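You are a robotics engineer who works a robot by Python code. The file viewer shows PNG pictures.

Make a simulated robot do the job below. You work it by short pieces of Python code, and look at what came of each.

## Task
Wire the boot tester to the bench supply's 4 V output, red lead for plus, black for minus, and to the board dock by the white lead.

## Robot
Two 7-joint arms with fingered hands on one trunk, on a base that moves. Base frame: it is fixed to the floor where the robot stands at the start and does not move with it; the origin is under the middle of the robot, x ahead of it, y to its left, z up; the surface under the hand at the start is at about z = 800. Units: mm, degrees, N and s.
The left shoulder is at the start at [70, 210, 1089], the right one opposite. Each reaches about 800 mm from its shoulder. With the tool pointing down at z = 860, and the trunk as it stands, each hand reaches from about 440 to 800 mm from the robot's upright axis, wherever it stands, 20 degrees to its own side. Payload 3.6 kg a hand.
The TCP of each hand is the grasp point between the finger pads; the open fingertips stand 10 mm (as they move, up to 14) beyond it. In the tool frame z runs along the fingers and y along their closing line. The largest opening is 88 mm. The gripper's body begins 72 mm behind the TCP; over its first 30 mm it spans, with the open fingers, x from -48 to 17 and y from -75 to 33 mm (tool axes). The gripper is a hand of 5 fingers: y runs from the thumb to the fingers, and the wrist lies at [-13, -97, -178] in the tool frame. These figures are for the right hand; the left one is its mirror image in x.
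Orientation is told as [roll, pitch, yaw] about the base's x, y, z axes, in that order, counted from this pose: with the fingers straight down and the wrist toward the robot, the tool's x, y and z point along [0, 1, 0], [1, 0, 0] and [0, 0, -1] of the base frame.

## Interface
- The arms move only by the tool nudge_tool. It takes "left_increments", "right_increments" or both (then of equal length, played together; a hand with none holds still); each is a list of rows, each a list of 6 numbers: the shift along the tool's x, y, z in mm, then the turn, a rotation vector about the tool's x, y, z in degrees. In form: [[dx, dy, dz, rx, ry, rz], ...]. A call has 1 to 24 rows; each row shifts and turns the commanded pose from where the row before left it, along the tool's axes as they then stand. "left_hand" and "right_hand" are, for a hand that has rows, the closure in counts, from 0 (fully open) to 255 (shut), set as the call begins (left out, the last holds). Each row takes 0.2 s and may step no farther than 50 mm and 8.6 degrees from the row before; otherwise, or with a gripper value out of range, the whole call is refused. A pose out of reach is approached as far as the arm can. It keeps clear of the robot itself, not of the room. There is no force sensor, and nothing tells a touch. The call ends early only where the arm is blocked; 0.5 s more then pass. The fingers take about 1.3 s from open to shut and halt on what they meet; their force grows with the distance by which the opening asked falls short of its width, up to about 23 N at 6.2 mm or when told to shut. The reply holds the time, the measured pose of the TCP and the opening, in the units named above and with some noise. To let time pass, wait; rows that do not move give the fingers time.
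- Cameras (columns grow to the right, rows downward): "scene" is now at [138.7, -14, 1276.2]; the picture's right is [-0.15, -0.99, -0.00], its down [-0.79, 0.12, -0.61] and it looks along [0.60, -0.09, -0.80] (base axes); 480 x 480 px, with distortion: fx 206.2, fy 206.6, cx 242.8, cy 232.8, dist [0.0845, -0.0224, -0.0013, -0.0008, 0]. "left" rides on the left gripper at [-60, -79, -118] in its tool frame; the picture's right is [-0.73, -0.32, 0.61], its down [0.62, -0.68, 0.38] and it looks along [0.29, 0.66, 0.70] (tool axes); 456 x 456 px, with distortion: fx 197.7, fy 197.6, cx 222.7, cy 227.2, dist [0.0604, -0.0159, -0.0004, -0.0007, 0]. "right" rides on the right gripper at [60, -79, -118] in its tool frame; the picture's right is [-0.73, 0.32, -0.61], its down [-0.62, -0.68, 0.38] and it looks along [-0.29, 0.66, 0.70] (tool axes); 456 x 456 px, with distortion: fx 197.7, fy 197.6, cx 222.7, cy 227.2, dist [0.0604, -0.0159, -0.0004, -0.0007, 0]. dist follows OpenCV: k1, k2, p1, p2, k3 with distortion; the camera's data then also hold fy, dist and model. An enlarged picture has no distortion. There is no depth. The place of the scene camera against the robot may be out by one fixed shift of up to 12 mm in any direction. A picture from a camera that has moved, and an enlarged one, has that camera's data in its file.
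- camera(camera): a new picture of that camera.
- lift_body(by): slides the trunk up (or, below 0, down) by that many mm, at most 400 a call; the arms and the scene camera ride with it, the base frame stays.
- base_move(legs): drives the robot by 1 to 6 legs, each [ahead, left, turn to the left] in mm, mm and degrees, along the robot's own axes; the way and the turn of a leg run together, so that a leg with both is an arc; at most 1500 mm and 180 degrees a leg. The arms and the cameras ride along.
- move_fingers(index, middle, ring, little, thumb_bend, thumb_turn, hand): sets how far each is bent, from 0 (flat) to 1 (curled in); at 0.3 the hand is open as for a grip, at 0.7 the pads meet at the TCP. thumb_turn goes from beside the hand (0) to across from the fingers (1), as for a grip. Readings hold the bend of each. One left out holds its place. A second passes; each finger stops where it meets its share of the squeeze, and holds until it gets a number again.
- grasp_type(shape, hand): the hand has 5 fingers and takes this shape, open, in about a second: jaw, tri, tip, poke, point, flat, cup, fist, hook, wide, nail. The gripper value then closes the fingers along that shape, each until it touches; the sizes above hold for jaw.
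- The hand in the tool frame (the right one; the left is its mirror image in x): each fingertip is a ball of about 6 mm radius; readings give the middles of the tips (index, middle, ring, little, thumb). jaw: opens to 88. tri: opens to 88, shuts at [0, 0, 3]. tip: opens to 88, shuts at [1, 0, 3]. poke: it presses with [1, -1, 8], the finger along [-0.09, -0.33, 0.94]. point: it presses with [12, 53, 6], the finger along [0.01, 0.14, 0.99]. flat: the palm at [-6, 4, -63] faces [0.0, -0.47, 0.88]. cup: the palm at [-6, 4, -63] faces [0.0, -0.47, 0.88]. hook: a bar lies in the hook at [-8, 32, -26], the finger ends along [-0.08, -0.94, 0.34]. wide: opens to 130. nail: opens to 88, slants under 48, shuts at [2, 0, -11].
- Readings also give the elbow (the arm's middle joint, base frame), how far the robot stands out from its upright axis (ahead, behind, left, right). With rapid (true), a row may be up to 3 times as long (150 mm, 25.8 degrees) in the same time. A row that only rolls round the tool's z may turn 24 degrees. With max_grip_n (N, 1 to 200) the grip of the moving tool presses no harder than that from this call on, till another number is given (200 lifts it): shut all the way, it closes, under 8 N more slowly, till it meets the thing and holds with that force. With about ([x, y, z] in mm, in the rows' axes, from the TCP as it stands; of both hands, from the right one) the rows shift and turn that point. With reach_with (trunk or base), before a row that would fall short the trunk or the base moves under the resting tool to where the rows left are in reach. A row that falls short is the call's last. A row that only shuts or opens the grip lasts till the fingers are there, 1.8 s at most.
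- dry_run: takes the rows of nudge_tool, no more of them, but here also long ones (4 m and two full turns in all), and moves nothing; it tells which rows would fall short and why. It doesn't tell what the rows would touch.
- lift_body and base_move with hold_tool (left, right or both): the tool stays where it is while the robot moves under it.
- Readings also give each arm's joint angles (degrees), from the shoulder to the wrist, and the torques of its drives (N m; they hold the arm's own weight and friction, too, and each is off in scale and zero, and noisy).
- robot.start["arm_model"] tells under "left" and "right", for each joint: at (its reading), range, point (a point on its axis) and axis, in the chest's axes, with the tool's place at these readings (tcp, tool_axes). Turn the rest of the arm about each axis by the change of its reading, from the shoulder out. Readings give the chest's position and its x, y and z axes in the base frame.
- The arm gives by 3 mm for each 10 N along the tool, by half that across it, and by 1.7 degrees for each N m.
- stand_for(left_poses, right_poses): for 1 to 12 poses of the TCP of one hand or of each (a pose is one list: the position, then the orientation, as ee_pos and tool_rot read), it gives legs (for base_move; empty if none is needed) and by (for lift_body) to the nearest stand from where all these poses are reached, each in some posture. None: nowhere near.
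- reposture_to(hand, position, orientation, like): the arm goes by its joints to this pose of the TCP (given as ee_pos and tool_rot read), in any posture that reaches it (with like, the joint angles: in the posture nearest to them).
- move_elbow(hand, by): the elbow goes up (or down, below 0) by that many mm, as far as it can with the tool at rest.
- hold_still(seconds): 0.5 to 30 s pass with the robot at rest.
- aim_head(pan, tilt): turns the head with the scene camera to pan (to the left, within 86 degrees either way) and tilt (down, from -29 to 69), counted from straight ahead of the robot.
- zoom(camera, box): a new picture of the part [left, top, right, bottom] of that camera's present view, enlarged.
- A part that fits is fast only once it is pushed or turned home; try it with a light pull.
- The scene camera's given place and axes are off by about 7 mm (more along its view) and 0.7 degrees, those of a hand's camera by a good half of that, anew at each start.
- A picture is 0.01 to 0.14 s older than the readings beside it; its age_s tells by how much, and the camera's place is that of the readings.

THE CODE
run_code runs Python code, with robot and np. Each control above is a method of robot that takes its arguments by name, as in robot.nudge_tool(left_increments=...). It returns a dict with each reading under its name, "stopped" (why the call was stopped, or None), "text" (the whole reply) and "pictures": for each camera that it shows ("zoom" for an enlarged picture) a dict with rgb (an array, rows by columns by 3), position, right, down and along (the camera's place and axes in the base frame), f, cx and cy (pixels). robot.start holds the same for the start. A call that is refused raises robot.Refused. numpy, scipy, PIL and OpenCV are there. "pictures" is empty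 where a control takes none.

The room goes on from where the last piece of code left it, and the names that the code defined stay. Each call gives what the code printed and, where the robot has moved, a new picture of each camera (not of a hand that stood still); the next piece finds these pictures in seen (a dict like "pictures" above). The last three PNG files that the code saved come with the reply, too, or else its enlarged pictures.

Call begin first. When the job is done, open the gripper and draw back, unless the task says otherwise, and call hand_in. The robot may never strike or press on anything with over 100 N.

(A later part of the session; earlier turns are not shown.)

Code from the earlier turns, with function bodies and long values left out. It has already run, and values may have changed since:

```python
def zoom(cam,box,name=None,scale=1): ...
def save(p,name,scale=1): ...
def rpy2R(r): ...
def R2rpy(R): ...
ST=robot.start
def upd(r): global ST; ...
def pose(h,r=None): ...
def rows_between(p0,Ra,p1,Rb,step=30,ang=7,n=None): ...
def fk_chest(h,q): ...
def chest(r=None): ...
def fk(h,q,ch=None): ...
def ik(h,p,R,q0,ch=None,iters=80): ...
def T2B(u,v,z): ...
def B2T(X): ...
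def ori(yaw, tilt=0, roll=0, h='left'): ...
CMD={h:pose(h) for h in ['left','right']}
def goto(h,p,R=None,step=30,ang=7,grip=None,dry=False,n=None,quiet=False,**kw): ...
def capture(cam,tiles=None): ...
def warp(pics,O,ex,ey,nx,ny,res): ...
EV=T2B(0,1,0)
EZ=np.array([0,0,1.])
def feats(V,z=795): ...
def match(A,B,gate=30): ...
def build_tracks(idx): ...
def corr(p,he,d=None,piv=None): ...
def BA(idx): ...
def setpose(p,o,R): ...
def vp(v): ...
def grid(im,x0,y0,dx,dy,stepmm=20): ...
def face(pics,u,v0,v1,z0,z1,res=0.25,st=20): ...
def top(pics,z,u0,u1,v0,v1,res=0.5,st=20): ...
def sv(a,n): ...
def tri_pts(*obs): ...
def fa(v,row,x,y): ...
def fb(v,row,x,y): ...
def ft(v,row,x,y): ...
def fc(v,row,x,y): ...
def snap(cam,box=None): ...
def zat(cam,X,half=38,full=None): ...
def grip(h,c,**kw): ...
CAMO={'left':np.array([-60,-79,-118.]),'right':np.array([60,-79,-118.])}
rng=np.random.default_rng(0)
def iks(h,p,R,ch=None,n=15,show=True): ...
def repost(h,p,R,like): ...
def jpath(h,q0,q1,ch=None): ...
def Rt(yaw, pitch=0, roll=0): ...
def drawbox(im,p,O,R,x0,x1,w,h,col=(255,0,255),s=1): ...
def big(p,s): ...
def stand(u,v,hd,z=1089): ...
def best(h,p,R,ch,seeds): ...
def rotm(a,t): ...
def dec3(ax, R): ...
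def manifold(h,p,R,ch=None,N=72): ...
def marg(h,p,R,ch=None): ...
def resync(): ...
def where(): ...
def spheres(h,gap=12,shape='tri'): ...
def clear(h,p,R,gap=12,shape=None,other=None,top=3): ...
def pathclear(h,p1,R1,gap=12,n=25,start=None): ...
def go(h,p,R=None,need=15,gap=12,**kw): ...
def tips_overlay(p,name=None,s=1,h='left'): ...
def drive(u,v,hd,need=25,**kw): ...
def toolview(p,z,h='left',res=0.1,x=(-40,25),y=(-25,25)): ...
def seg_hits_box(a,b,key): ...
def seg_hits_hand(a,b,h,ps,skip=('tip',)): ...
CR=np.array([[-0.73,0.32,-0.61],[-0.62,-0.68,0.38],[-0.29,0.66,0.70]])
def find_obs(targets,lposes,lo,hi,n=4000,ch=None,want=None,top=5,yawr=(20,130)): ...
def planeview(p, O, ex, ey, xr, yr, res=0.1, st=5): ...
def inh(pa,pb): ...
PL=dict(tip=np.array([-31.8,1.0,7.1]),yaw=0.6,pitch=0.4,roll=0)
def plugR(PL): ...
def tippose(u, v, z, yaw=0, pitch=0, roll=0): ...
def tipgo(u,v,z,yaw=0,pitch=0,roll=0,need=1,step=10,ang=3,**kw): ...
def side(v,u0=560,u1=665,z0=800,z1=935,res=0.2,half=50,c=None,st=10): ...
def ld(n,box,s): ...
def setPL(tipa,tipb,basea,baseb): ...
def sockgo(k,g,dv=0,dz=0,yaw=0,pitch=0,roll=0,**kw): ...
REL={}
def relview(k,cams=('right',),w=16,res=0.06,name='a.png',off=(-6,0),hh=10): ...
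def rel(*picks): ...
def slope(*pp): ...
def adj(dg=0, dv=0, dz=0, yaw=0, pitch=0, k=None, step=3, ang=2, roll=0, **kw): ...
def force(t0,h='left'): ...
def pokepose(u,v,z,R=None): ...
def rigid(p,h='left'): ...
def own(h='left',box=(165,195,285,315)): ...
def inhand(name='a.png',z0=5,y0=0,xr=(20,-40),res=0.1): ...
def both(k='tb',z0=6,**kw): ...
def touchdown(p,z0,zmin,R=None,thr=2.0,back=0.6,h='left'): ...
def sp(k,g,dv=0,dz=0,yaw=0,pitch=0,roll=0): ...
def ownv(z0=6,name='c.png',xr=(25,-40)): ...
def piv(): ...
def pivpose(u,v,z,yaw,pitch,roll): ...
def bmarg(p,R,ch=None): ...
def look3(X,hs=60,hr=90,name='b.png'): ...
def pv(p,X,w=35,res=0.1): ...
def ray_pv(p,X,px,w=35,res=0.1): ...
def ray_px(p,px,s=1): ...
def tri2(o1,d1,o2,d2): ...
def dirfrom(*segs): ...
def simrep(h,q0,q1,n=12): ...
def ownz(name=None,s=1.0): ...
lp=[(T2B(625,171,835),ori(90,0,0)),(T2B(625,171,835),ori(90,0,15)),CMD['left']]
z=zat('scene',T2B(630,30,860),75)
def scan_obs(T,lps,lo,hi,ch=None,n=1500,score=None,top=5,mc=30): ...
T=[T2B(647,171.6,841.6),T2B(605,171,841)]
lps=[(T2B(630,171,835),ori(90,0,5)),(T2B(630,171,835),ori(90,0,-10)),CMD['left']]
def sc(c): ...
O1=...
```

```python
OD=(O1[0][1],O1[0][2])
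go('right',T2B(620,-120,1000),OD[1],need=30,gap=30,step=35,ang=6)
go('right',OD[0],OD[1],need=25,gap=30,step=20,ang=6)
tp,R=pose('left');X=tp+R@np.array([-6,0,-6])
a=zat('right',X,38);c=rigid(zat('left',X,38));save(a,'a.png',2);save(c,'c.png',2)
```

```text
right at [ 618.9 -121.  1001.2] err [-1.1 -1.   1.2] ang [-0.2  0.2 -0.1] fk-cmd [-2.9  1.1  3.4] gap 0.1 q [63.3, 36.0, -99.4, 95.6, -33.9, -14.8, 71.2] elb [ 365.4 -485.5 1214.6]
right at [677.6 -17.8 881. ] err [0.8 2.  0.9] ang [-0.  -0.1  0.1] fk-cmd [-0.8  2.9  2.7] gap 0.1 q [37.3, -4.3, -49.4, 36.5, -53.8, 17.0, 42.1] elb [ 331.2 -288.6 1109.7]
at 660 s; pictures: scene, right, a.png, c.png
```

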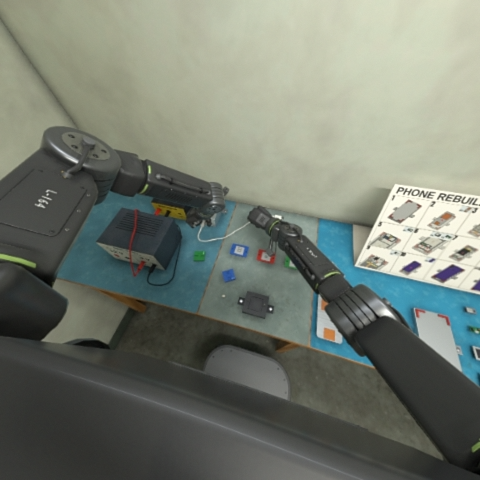

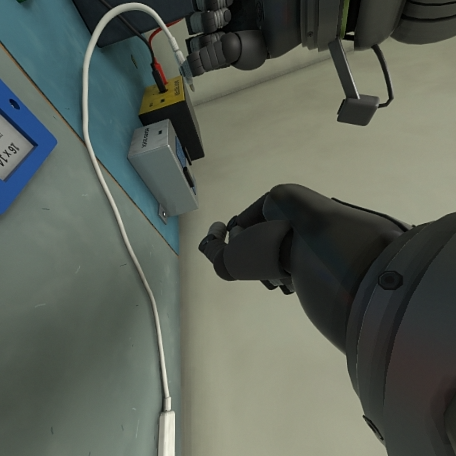

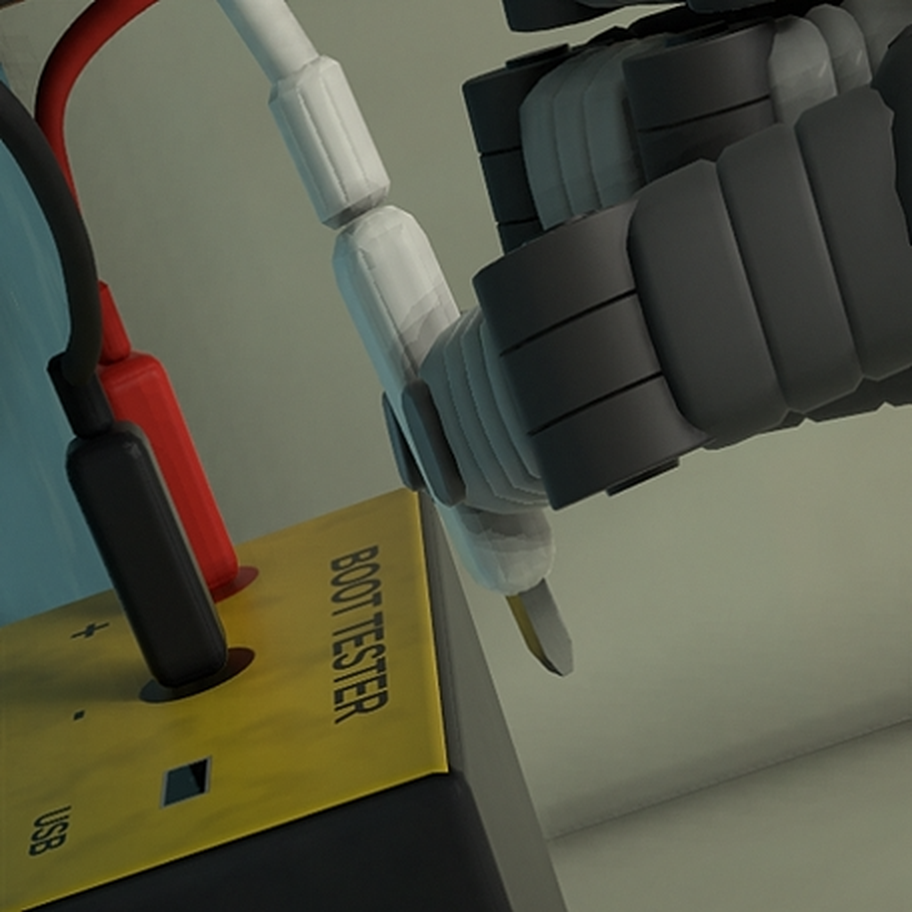

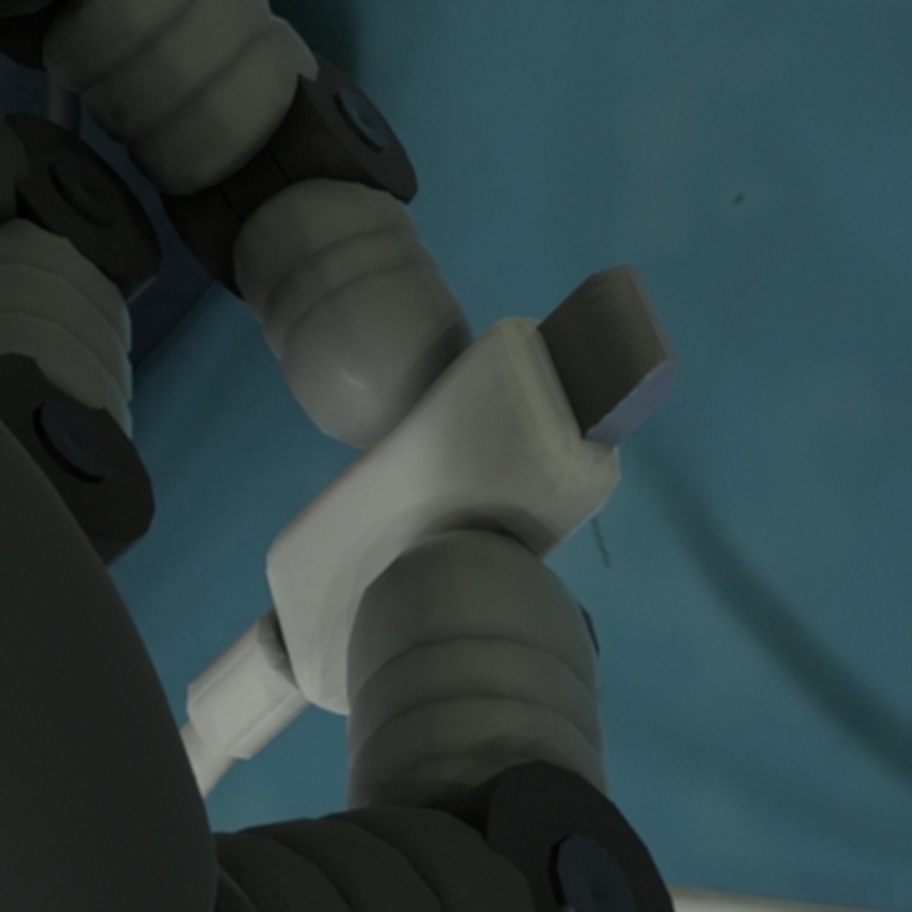

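```python
from scipy.optimize import least_squares
from PIL import Image,ImageDraw
def prj(p,X,s=1):
    d=np.atleast_2d(X)-p['position'];z=d@p['along'];return np.c_[p['cx']+p['f']*(d@p['right'])/z,p['cy']+p['f']*(d@p['down'])/z]*s+(s-1)/2
MC=dict(L=7,w=4.15,h=1.3,fw=3.45,fh=0.55,tl=2.2,bl=24.6,bw=6.25,bh=3.25,rl=9.3)
def mpts(M):
    return dict(fbT=(-M['L'],M['w'],M['h']),nbT=(-M['L'],-M['w'],M['h']),fbB=(-M['L'],M['w'],-M['h']),nbB=(-M['L'],-M['w'],-M['h']),ffT=(0,M['fw'],M['fh']),nfT=(0,-M['fw'],M['fh']),nfB=(0,-M['fw'],-M['fh']),ffB=(0,M['fw'],-M['fh']),rel=(-M['L']-M['bl']-M['rl'],0,0),rear=(-M['L']-M['bl'],0,0))
def wire(M):
    S=[]
    def ring(x,w,h):return [np.array(q) for q in [(x,w,h),(x,-w,h),(x,-w,-h),(x,w,-h)]]
    for rings in ([ring(0,M['fw'],M['fh']),ring(-M['tl'],M['w'],M['h']),ring(-M['L'],M['w'],M['h'])],[ring(-M['L'],M['bw'],M['bh']),ring(-M['L']-M['bl'],M['bw'],M['bh'])]):
        for r in rings:S+=[(r[i],r[(i+1)%4]) for i in range(4)]
        for r,s in zip(rings,rings[1:]):S+=list(zip(r,s))
    S.append((np.array([-M['L']-M['bl'],0,0]),np.array([-M['L']-M['bl']-M['rl'],0,0])));return S
def fitplug(M,views,tp,R,x0,s=2,draw=True):
    P=mpts(M)
    def W(x,q):return tp+(R@(x[:3,None]+plugR(dict(yaw=x[3],pitch=x[4],roll=x[5]))@np.atleast_2d(q).T)).T
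    def f(x):
        r=[]
        for i,(p,ob) in enumerate(views):
            sh=x[6+2*(i-1):8+2*(i-1)] if i else np.zeros(2);D=np.linalg.norm(p['position']-tp);k=p['f']*s/D
            for n,px in ob.items():r+=list((prj(p,W(x,P[n]),s)[0]+sh*k-px)/k/(0.4 if n in('rel','rear') else 0.15))
            if i:r+=list(sh/2.0)
        return np.array(r)
    o=least_squares(f,np.r_[x0,np.zeros(2*(len(views)-1))]);x=o.x;sd=np.sqrt(np.diag(np.linalg.inv(o.jac.T@o.jac)))
    print('fit',np.round(x,1).tolist(),'sd',np.round(sd[:6],1).tolist(),'rms',np.sqrt(np.mean(o.fun**2)).round(2))
    if draw:
        ims=[]
        for i,(p,ob) in enumerate(views):
            im=Image.fromarray(p['rgb']).resize((456*s,456*s),Image.BICUBIC);d=ImageDraw.Draw(im);sh=x[6+2*(i-1):8+2*(i-1)] if i else np.zeros(2);k=p['f']*s/np.linalg.norm(p['position']-tp)
            for A,B in wire(M):
                q=prj(p,W(x,np.array([A,B])),s)+sh*k;d.line([tuple(q[0]),tuple(q[1])],fill=(255,0,0))
            ims.append(np.array(im))
        sv(np.hstack(ims),'a.png')
    return x
x=fitplug(MC,[(c,dict(fbT=(537,328),ffT=(627,267),nfT=(668,361),nbT=(583,438),nbB=(613,447),nfB=(677,369),rel=(215,728))),(a,dict(nbT=(545,578),nbB=(520,595),fbB=(505,597),nfT=(574,668),nfB=(565,673),rel=(300,75)))],tp,R,[-21,0,-10,0,-10,0])
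```

```text
fit [-21.3, -2.0, -8.6, -2.2, -8.7, -2.7, 0.4, 1.7] sd [0.4, 0.6, 0.8, 0.4, 0.4, 0.8] rms 1.87
at 660 s; pictures: a.png
```

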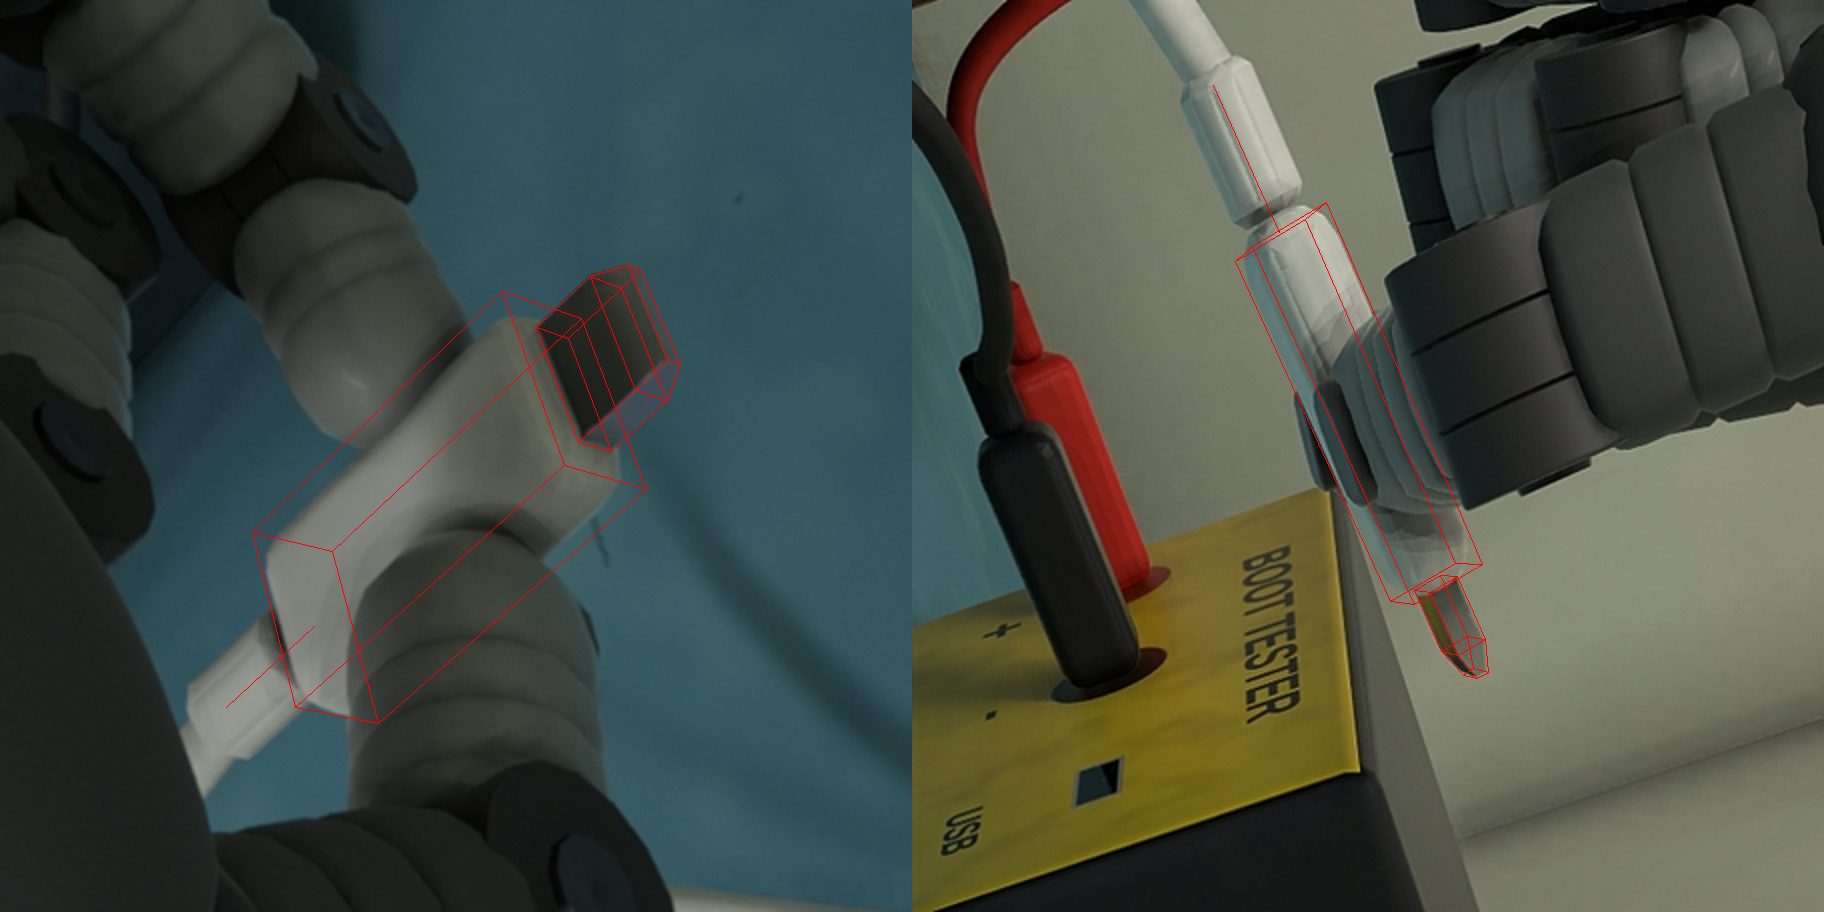

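```python
PL.update(tip=x[:3].copy(),yaw=x[3],pitch=x[4],roll=x[5])
for g in (10,0,-7):
    p,R=sp('dk',g);print(g,B2T(p),marg('left',p,R),clear('left',p,R,10,other=CMD['right']))
sockgo('dk',22,0,6,0,0,0,need=3,step=8,ang=3,quiet=True)
sockgo('dk',10,0,0,0,0,0,need=3,step=4,ang=3)
relview('dk',cams=('right','scene'),w=20,hh=13,res=0.055,off=(-10,0));print([np.round(np.array(c[:3]),2).tolist() for c in REL['c']])
ownz('c.png',2)
```

```text
10 [614.6 173.1 836.4] 12 [(14.5, 'dock', 'f'), (27.8, 'table', 'tip'), (42.6, 'other f', 'wrist')]
0 [624.6 173.1 836.4] -99 [(6.0, 'dock', 'f'), (27.8, 'table', 'tip'), (42.3, 'other f', 'wrist')]
-7 [631.6 173.1 836.4] -99 [(-0.3, 'dock', 'f'), (27.8, 'table', 'tip'), (42.4, 'other f', 'wrist')]
left at [616.6 173.9 832.9] err [ 2.   0.9 -3.5] ang [-0.3 -0.1  0.1] fk-cmd [ 0.2  3.2 -1. ] gap 7.8 q [62.3, 7.1, -124.2, 22.1, 78.8, -75.6, 121.8] elb [ 400.2  101.7 1182.9]
[[[0.93, -0.36, 0.0], [0.07, 0.19, 0.98], [0.35, 0.91, -0.21]], [[0.53, -0.85, 0.0], [0.67, 0.42, 0.61], [0.52, 0.32, -0.79]]]
at 664 s; pictures: scene, left, a.png, c.png
```

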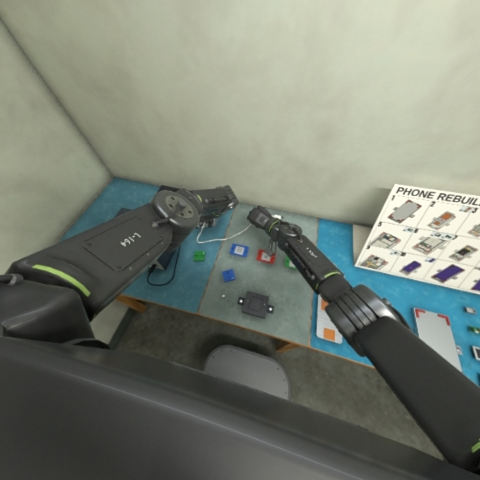

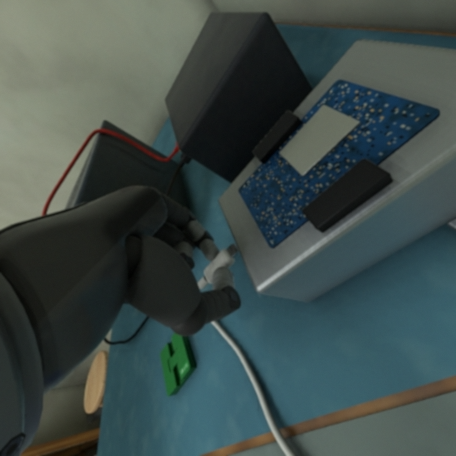

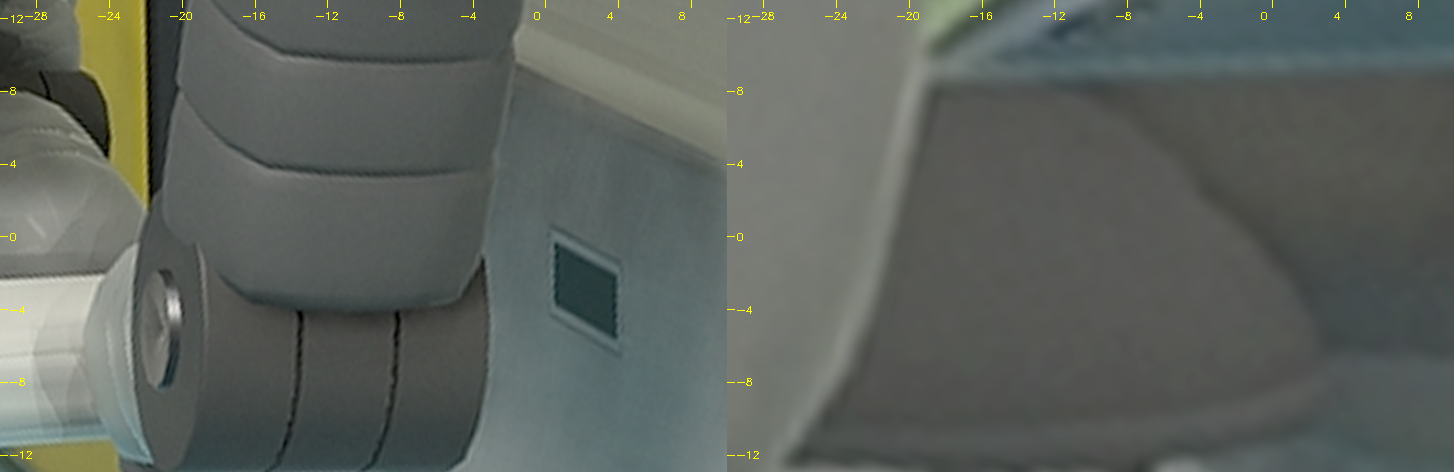

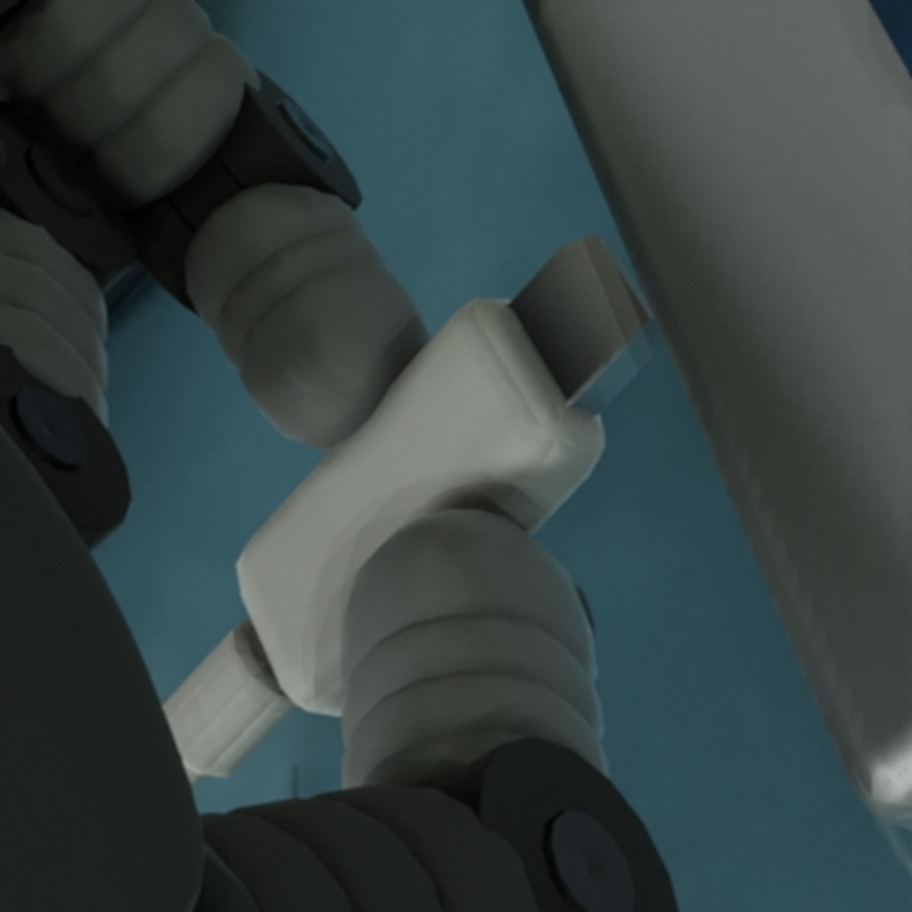

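```python
sockgo('dk',18,0,3,0,0,0,need=3,step=4,ang=3,quiet=True)
r=upd(robot.lift_body(by=-50,hold_tool='both'));print(r['stopped'],ST['chest position'],B2T(pose('left')[0]-CMD['left'][0]),B2T(pose('right')[0]-CMD['right'][0]),ST['left_joint angles']);resync()
lps=[sp('dk',-7),sp('dk',10),sp('dk',0,roll=4)]
print([marg('left',*l) for l in lps])
def sc(c):
    d=np.array([647,171.6,841.6])-c;return -np.linalg.norm(d)*0.1-abs(np.degrees(np.arctan2(d[0],d[1]))-7)*2-abs(np.degrees(np.arctan2(-d[2],d[1]))-10)*0.6
O2=scan_obs(T,lps,(605,-130,870),(625,-30,915),None,n=4000,score=sc,mc=25)
```

```text
None [12.8, -135.3, 1291.3] [-1.1  1.4  0.1] [0.2 1.9 1.4] [76.2, 18.7, -128.7, 53.4, 79.4, -80.4, 135.4]
[8, 5, 7]
-22.8 tcp [728.7 -25.8 894. ] rpy [-51. -10.  74.] cam [ 612. -126.  908.] 21 32.9
-23.0 tcp [727.  -27.9 894.9] rpy [-51. -11.  75.] cam [ 612. -130.  906.] 22 34.3
-23.0 tcp [723.7 -27.4 914.7] rpy [-47. -30.  73.] cam [ 609. -130.  907.] 21 35.4
-23.7 tcp [727.1 -24.3 915.4] rpy [-45. -34.  69.] cam [ 606. -120.  904.] 19 33.8
-24.9 tcp [726.9 -21.3 922.4] rpy [-45. -36.  70.] cam [ 607. -117.  908.] 17 30.7
at 667 s; pictures: scene, left
```

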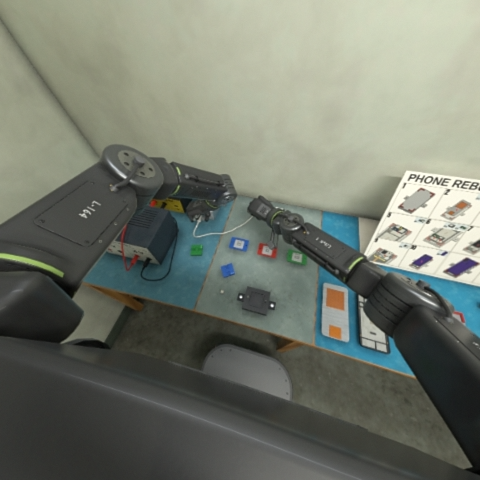

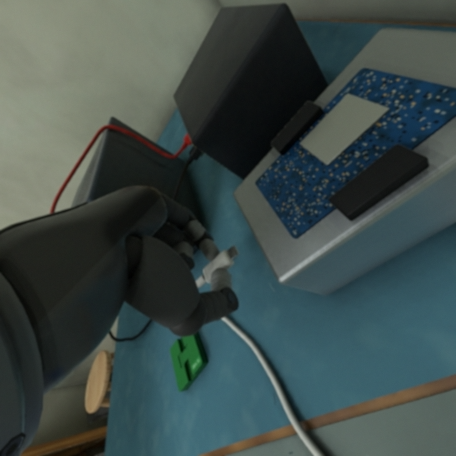

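```python
z=zat('right',T2B(647,165,835),38);zd=z
sv(planeview(z,T2B(647,0,0),EV,EZ,(215,128),(865,798),0.1,5),'b.png')
OG=(O2[2][1],O2[2][2])
go('right',OG[0],OG[1],need=22,gap=30,step=12,ang=4)
relview('dk',w=26,hh=15,res=0.055,off=(-16,0));print([np.round(np.array(c[:3]),2).tolist() for c in REL['c']])
o=rigid(zat('left',T2B(640,171.6,850),76))
sv(top([o],857,610,680,120,225,0.1,5),'c.png')
```

```text
right at [723.8 -27.4 913.9] err [ 0.2 -0.  -0.8] ang [-0.3  0.3 -0.1] fk-cmd [-0.9 -1.6  1.8] gap 0.1 q [46.9, -3.3, -45.1, 30.6, -51.4, 35.4, 33.2] elb [ 368.6 -291.7 1097.9]
[[[0.99, -0.13, 0.0], [0.03, 0.21, 0.98], [0.12, 0.97, -0.21]]]
at 669 s; pictures: scene, right, b.png, a.png, c.png
```

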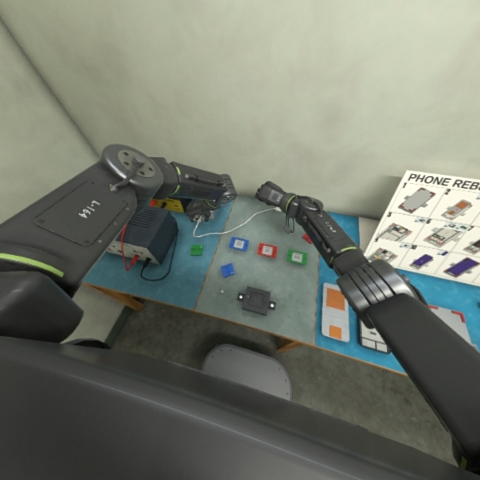

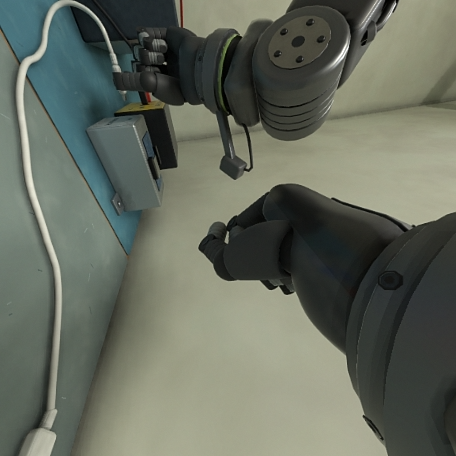

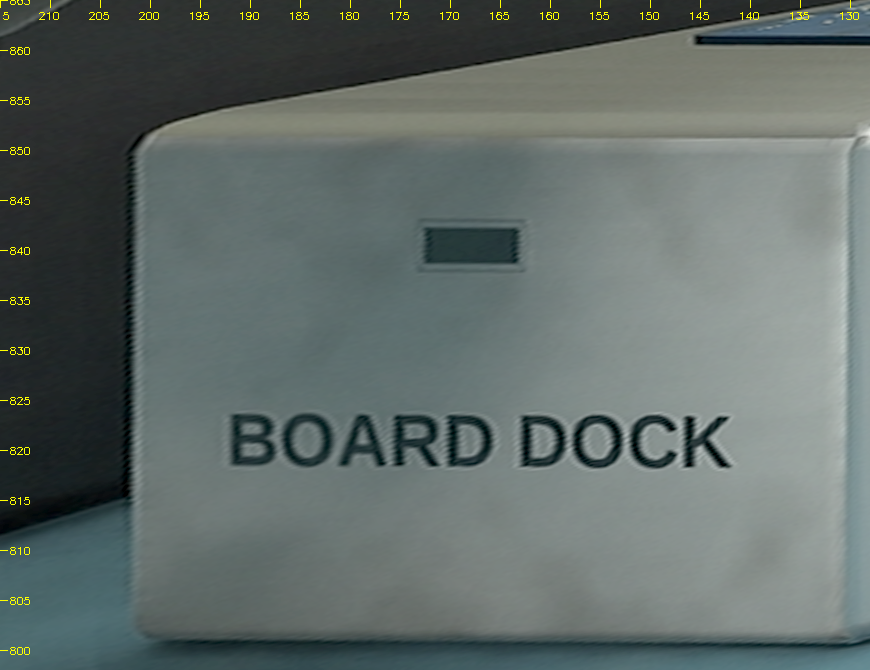

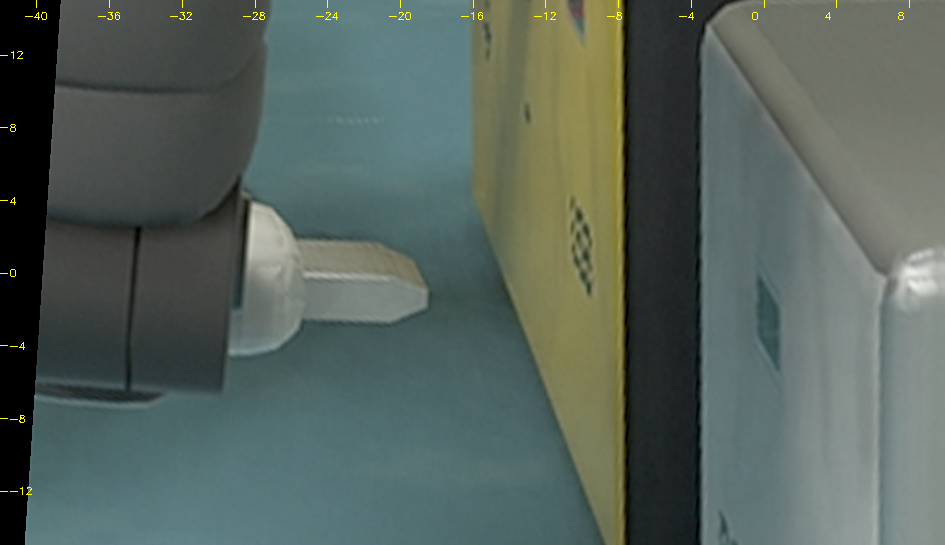

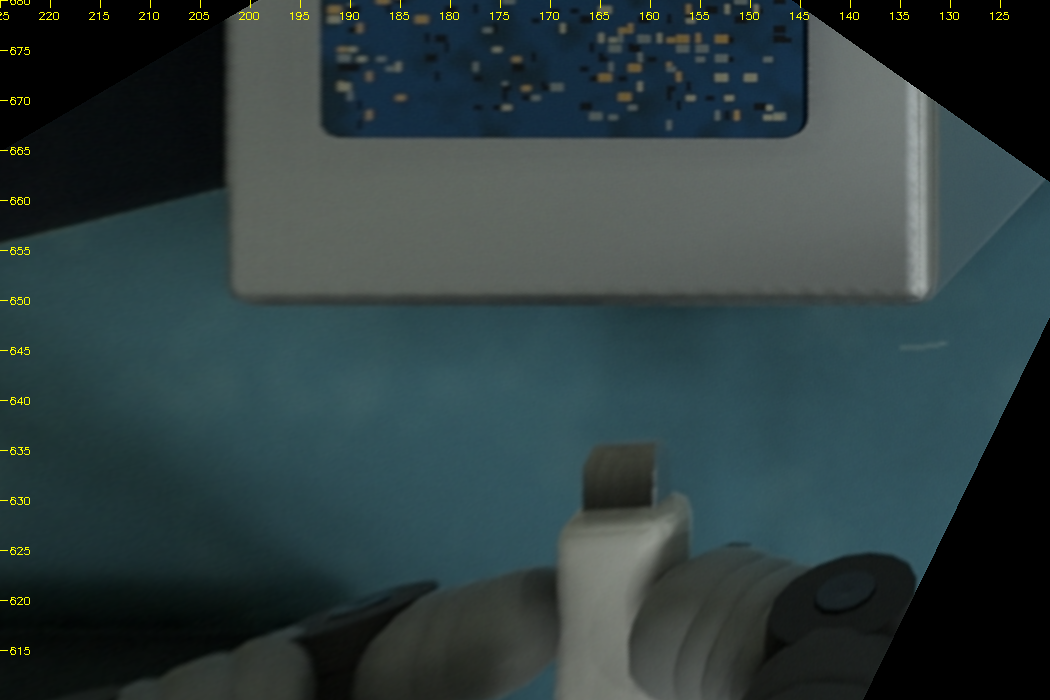

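```python
def dkrel(o,z0,vL,vR,uF,tip,rp):
    # o: own picture warped on plane z0; vL left silhouette, vR start of right fillet, uF front silhouette, tip (u,v); rp: (socket px, tip px) in REL view
    C=B2T(o['position']);ZT=853.4
    at=lambda u,v,z:C+(np.array([u,v,z0])-C)*(C[2]-z)/(C[2]-z0)
    vc=(at(uF,vL,ZT)[1]+1.27+at(uF,vR,ZT)[1]-2)/2;uf=at(uF,vL,ZT)[0]-0.73
    e1,e2,d,D=REL['c'][0];dx=(rp[1][0]-rp[0][0])*REL['res'];dy=-(rp[1][1]-rp[0][1])*REL['res'];dz=0
    for i in range(8):
        X=at(*tip,841.6+dz);dv=X[1]-vc;g=uf-X[0];dz=(dy-e2[0]*(-g)-e2[1]*dv)/e2[2]
    print('width %.1f centre %.1f face %.1f | gap(own) %.2f gap(right) %.2f dv %.2f dz %.2f'%(at(uF,vL,ZT)[1]+1.27-at(uF,vR,ZT)[1]+2,vc,uf,g,-(dx-e1[1]*dv)/e1[0],dv,dz));return g,dv,dz
dkrel(o,857,202.3,134.3,649.6,(635.8,162.3),((768,322),(424,292)))
print(B2T(CMD['left'][0]+CMD['left'][1]@PL['tip']))
```

```text
width 74.3 centre 171.1 face 647.2 | gap(own) 20.06 gap(right) 18.79 dv 2.25 dz 1.76
[627.9 173.1 844.8]
at 669 s; pictures: none, as the robot has not moved
```

```python
adj(10,-2.2,-1.7,0,-1,k='dk',step=3)
def dkview():
    global o
    relview('dk',w=13,hh=7,res=0.026,off=(-7,-2))
    o=rigid(zat('left',T2B(644,168,850),60))
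    sv(top([o],853.4,625,665,125,215,0.07,5),'c.png')
dkview()
```

```text
left at [616.2 172.3 837.2] err [ 0.6  0.  -0.2] ang [ 0.2  0.5 -0. ] fk-cmd [-0.4 -1.6  0.9] gap 7.9 q [75.1, 17.0, -128.1, 49.4, 79.5, -80.2, 133.8] elb [ 421.   159.9 1197.4]
at 670 s; pictures: scene, left, a.png, c.png
```

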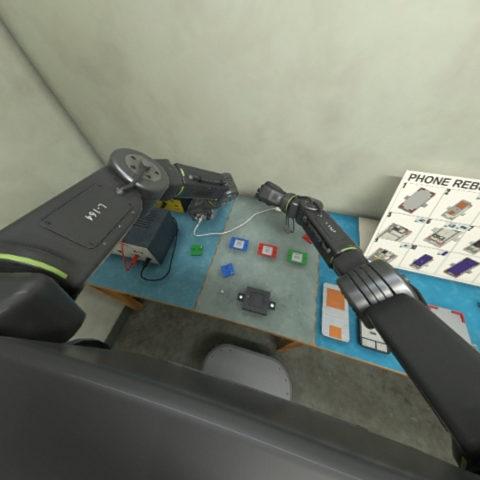

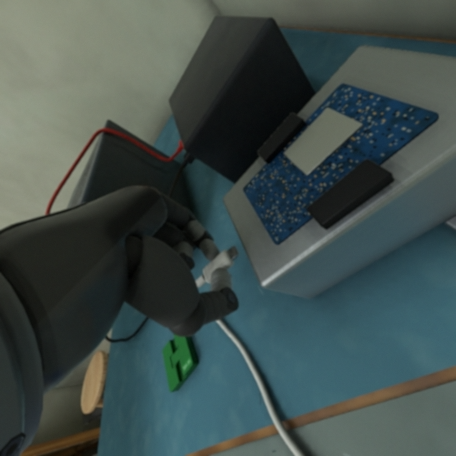

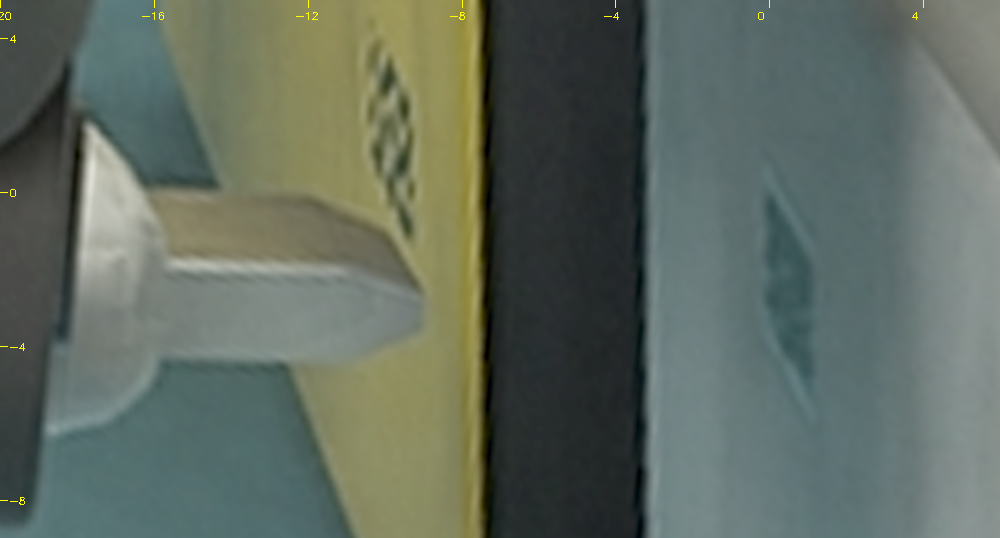

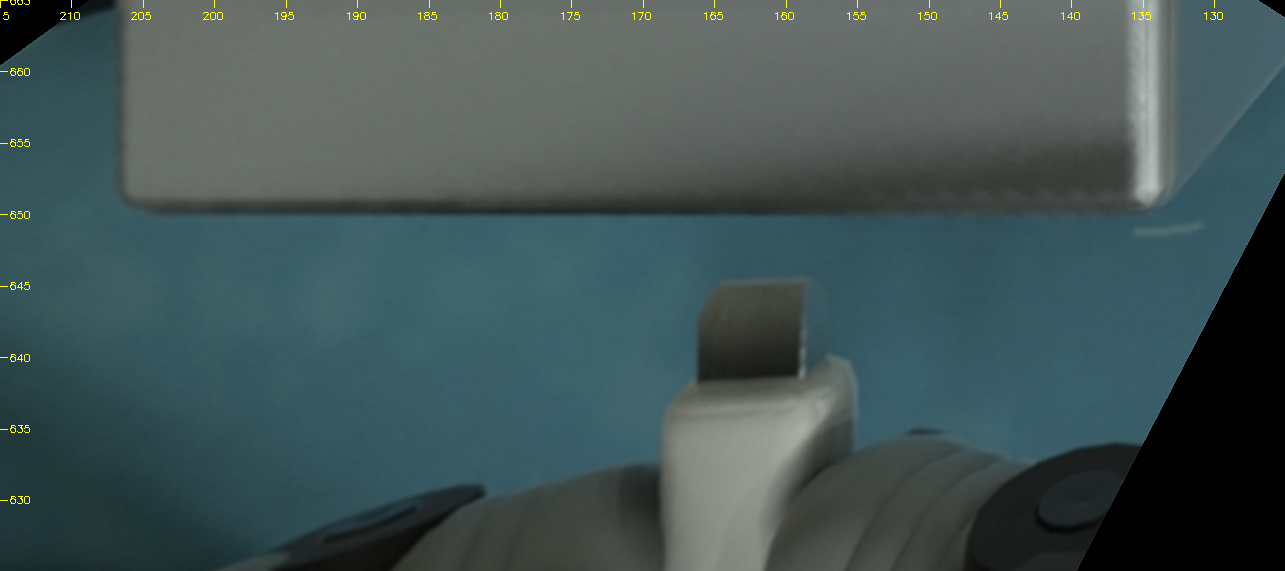

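```python
g,dv,dz=dkrel(o,853.4,206.6,136.1,650.1,(645.6,161.2),((789,288),(406,282)))
adj(0,-dv,-dz,0,-3,k='dk',step=2,ang=1.5)
dkview()
```

```text
width 73.8 centre 171.0 face 649.4 | gap(own) 10.70 gap(right) 10.14 dv -0.76 dz 0.63
left at [616.3 173.1 834.6] err [ 0.4  0.  -1. ] ang [-0.   0.2 -0.2] fk-cmd [-0.2 -2.1  0.8] gap 7.9 q [75.9, 18.6, -128.6, 53.6, 77.2, -78.3, 138.6] elb [ 422.8  166.8 1201.9]
at 671 s; pictures: scene, left, a.png, c.png
```

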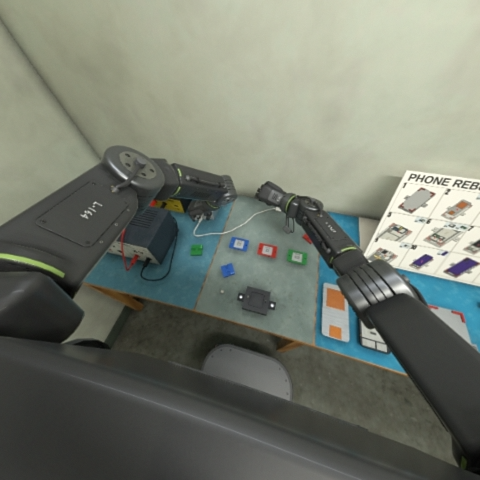

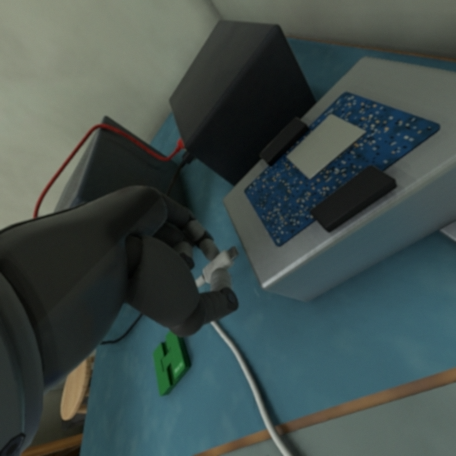

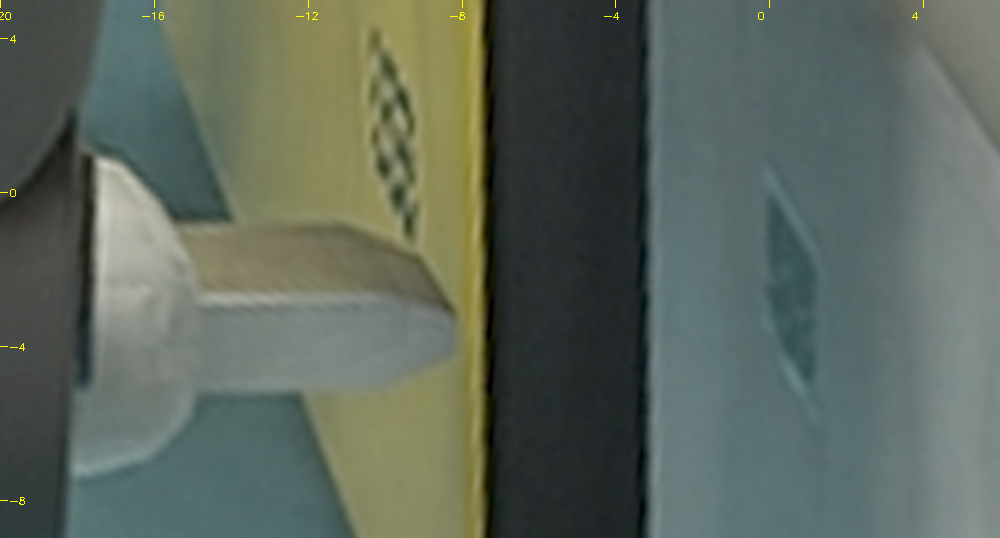

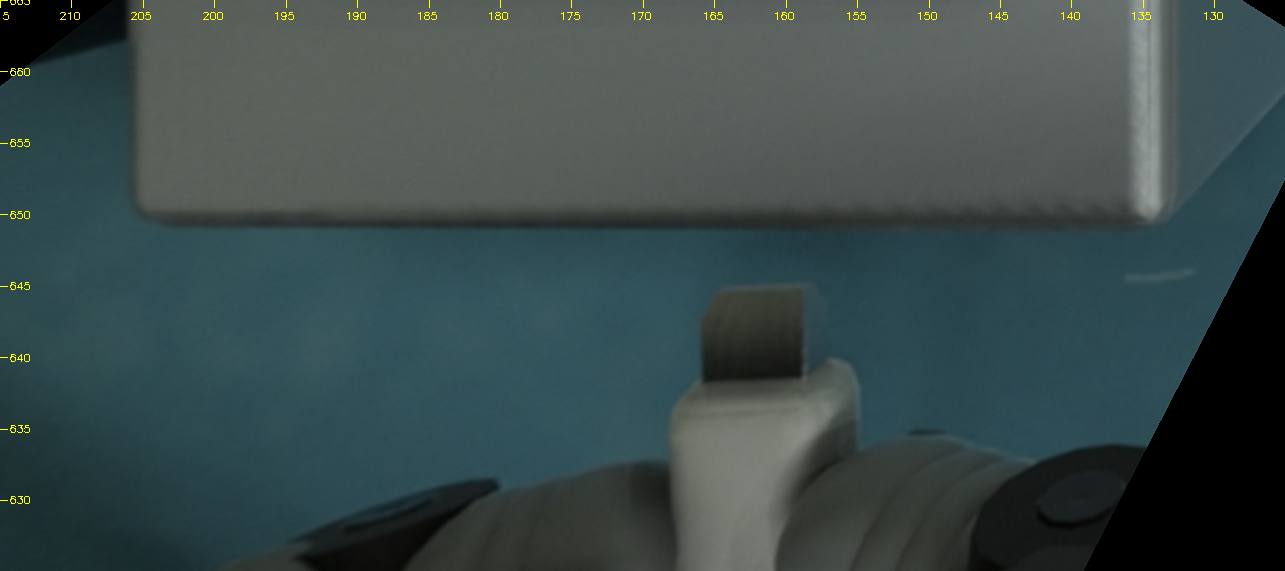

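```python
g,dv,dz=dkrel(o,853.4,205.8,136.1,649.1,(645.1,161.1),((792,289),(439,300)))
t0=np.array(ST['left_joint torques'])
adj(7.6,-dv,-dz,0,0,k='dk',step=2.5);print(force(t0))
relview('dk',w=10,hh=6,res=0.022,off=(-3,-2))
```

```text
width 73.0 centre 170.6 face 648.4 | gap(own) 9.59 gap(right) 9.31 dv -0.43 dz 0.07
left at [624.2 173.1 833.4] err [ 0.7 -0.3 -2.2] ang [-0.   0.2 -0.2] fk-cmd [-0.3 -1.7 -0.1] gap 7.9 q [74.9, 17.3, -128.0, 49.7, 77.6, -78.1, 136.2] elb [ 421.3  160.5 1196. ]
[ 0.2  0.2 -0.3]
at 673 s; pictures: scene, left, a.png
```

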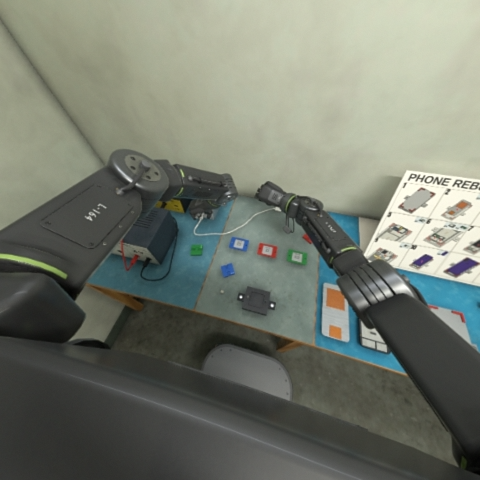

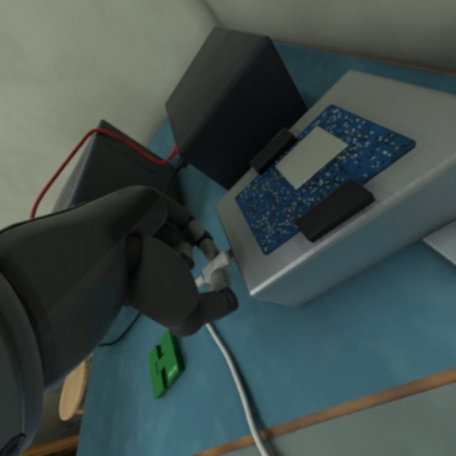

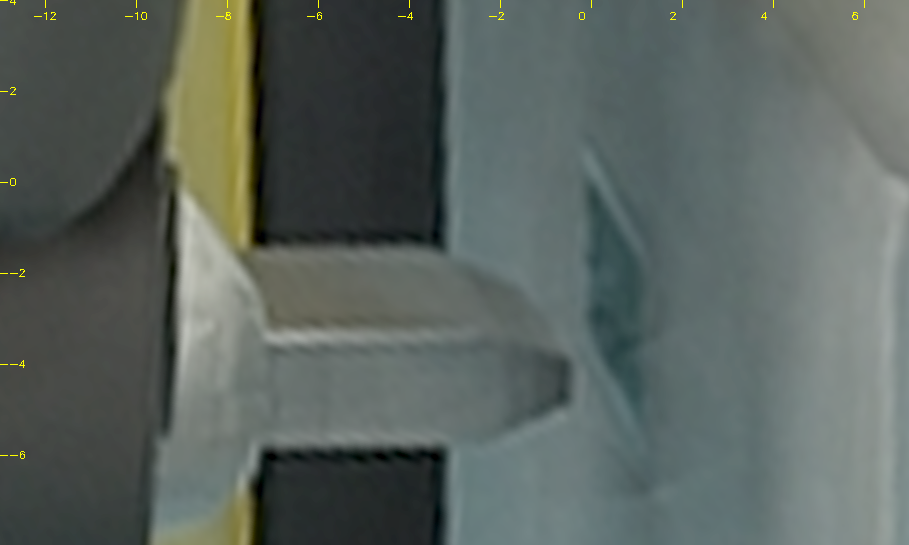

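```python
adj(0,0,1.1,0,0,k='dk',quiet=True)
a=relview('dk',w=8,hh=6,res=0.025,off=(-2,-2),name=None)
adj(1.8,0,0,0,0,k='dk',step=1);print(force(t0))
b=relview('dk',w=8,hh=6,res=0.025,off=(-2,-2),name=None);sv(np.hstack([a,b]),'a.png')
```

```text
left at [625.5 171.8 834.5] err [ 0.2 -1.6 -2.2] ang [-0.   0.2 -0.1] fk-cmd [ 0.1 -1.6  0.4] gap 7.9 q [74.9, 17.1, -127.8, 49.1, 77.6, -78.2, 135.9] elb [ 418.9  161.6 1194. ]
[ 1.2 -0.2 -0.3]
at 674 s; pictures: scene, a.png
```

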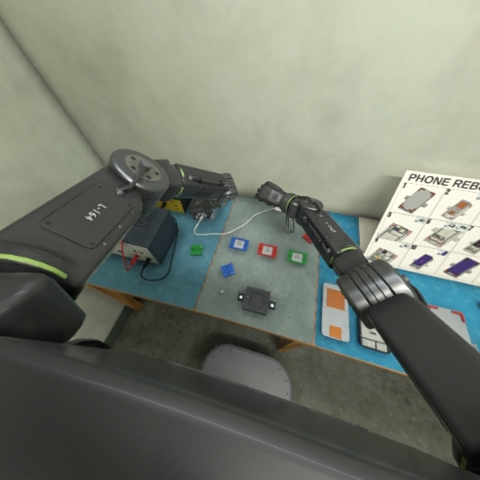

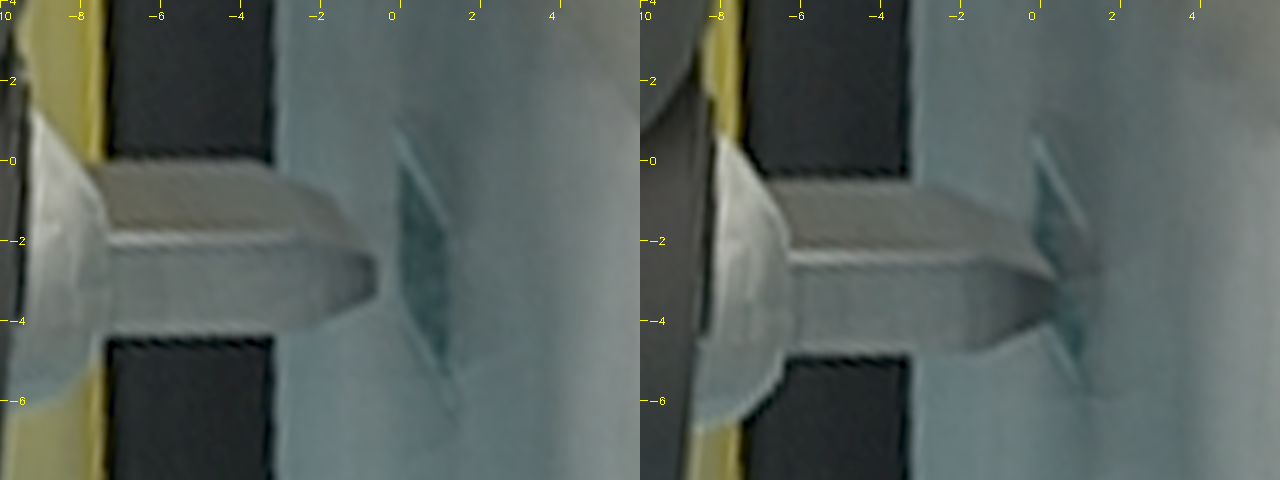

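```python
ims=[]
for i in range(3):
    adj(1.3,0,0.1,0,0,k='dk',quiet=True);F=force(t0);print(F,B2T(pose('left')[0]),ST['left_finger_gap'])
    ims.append(relview('dk',w=7,hh=6,res=0.027,off=(-2,-2),name=None))
    if F[0]>4:break
sv(np.hstack(ims),'a.png');ownz('c.png',1.5)
```

```text
[ 1.9 -0.   0.1] [627.7 173.3 835.9] 7.9
[ 3.  -0.2 -0.1] [626.  173.4 835.6] 7.9
[ 3.8 -0.4 -0.3] [627.  172.8 835.3] 7.9
at 676 s; pictures: scene, a.png, c.png
```

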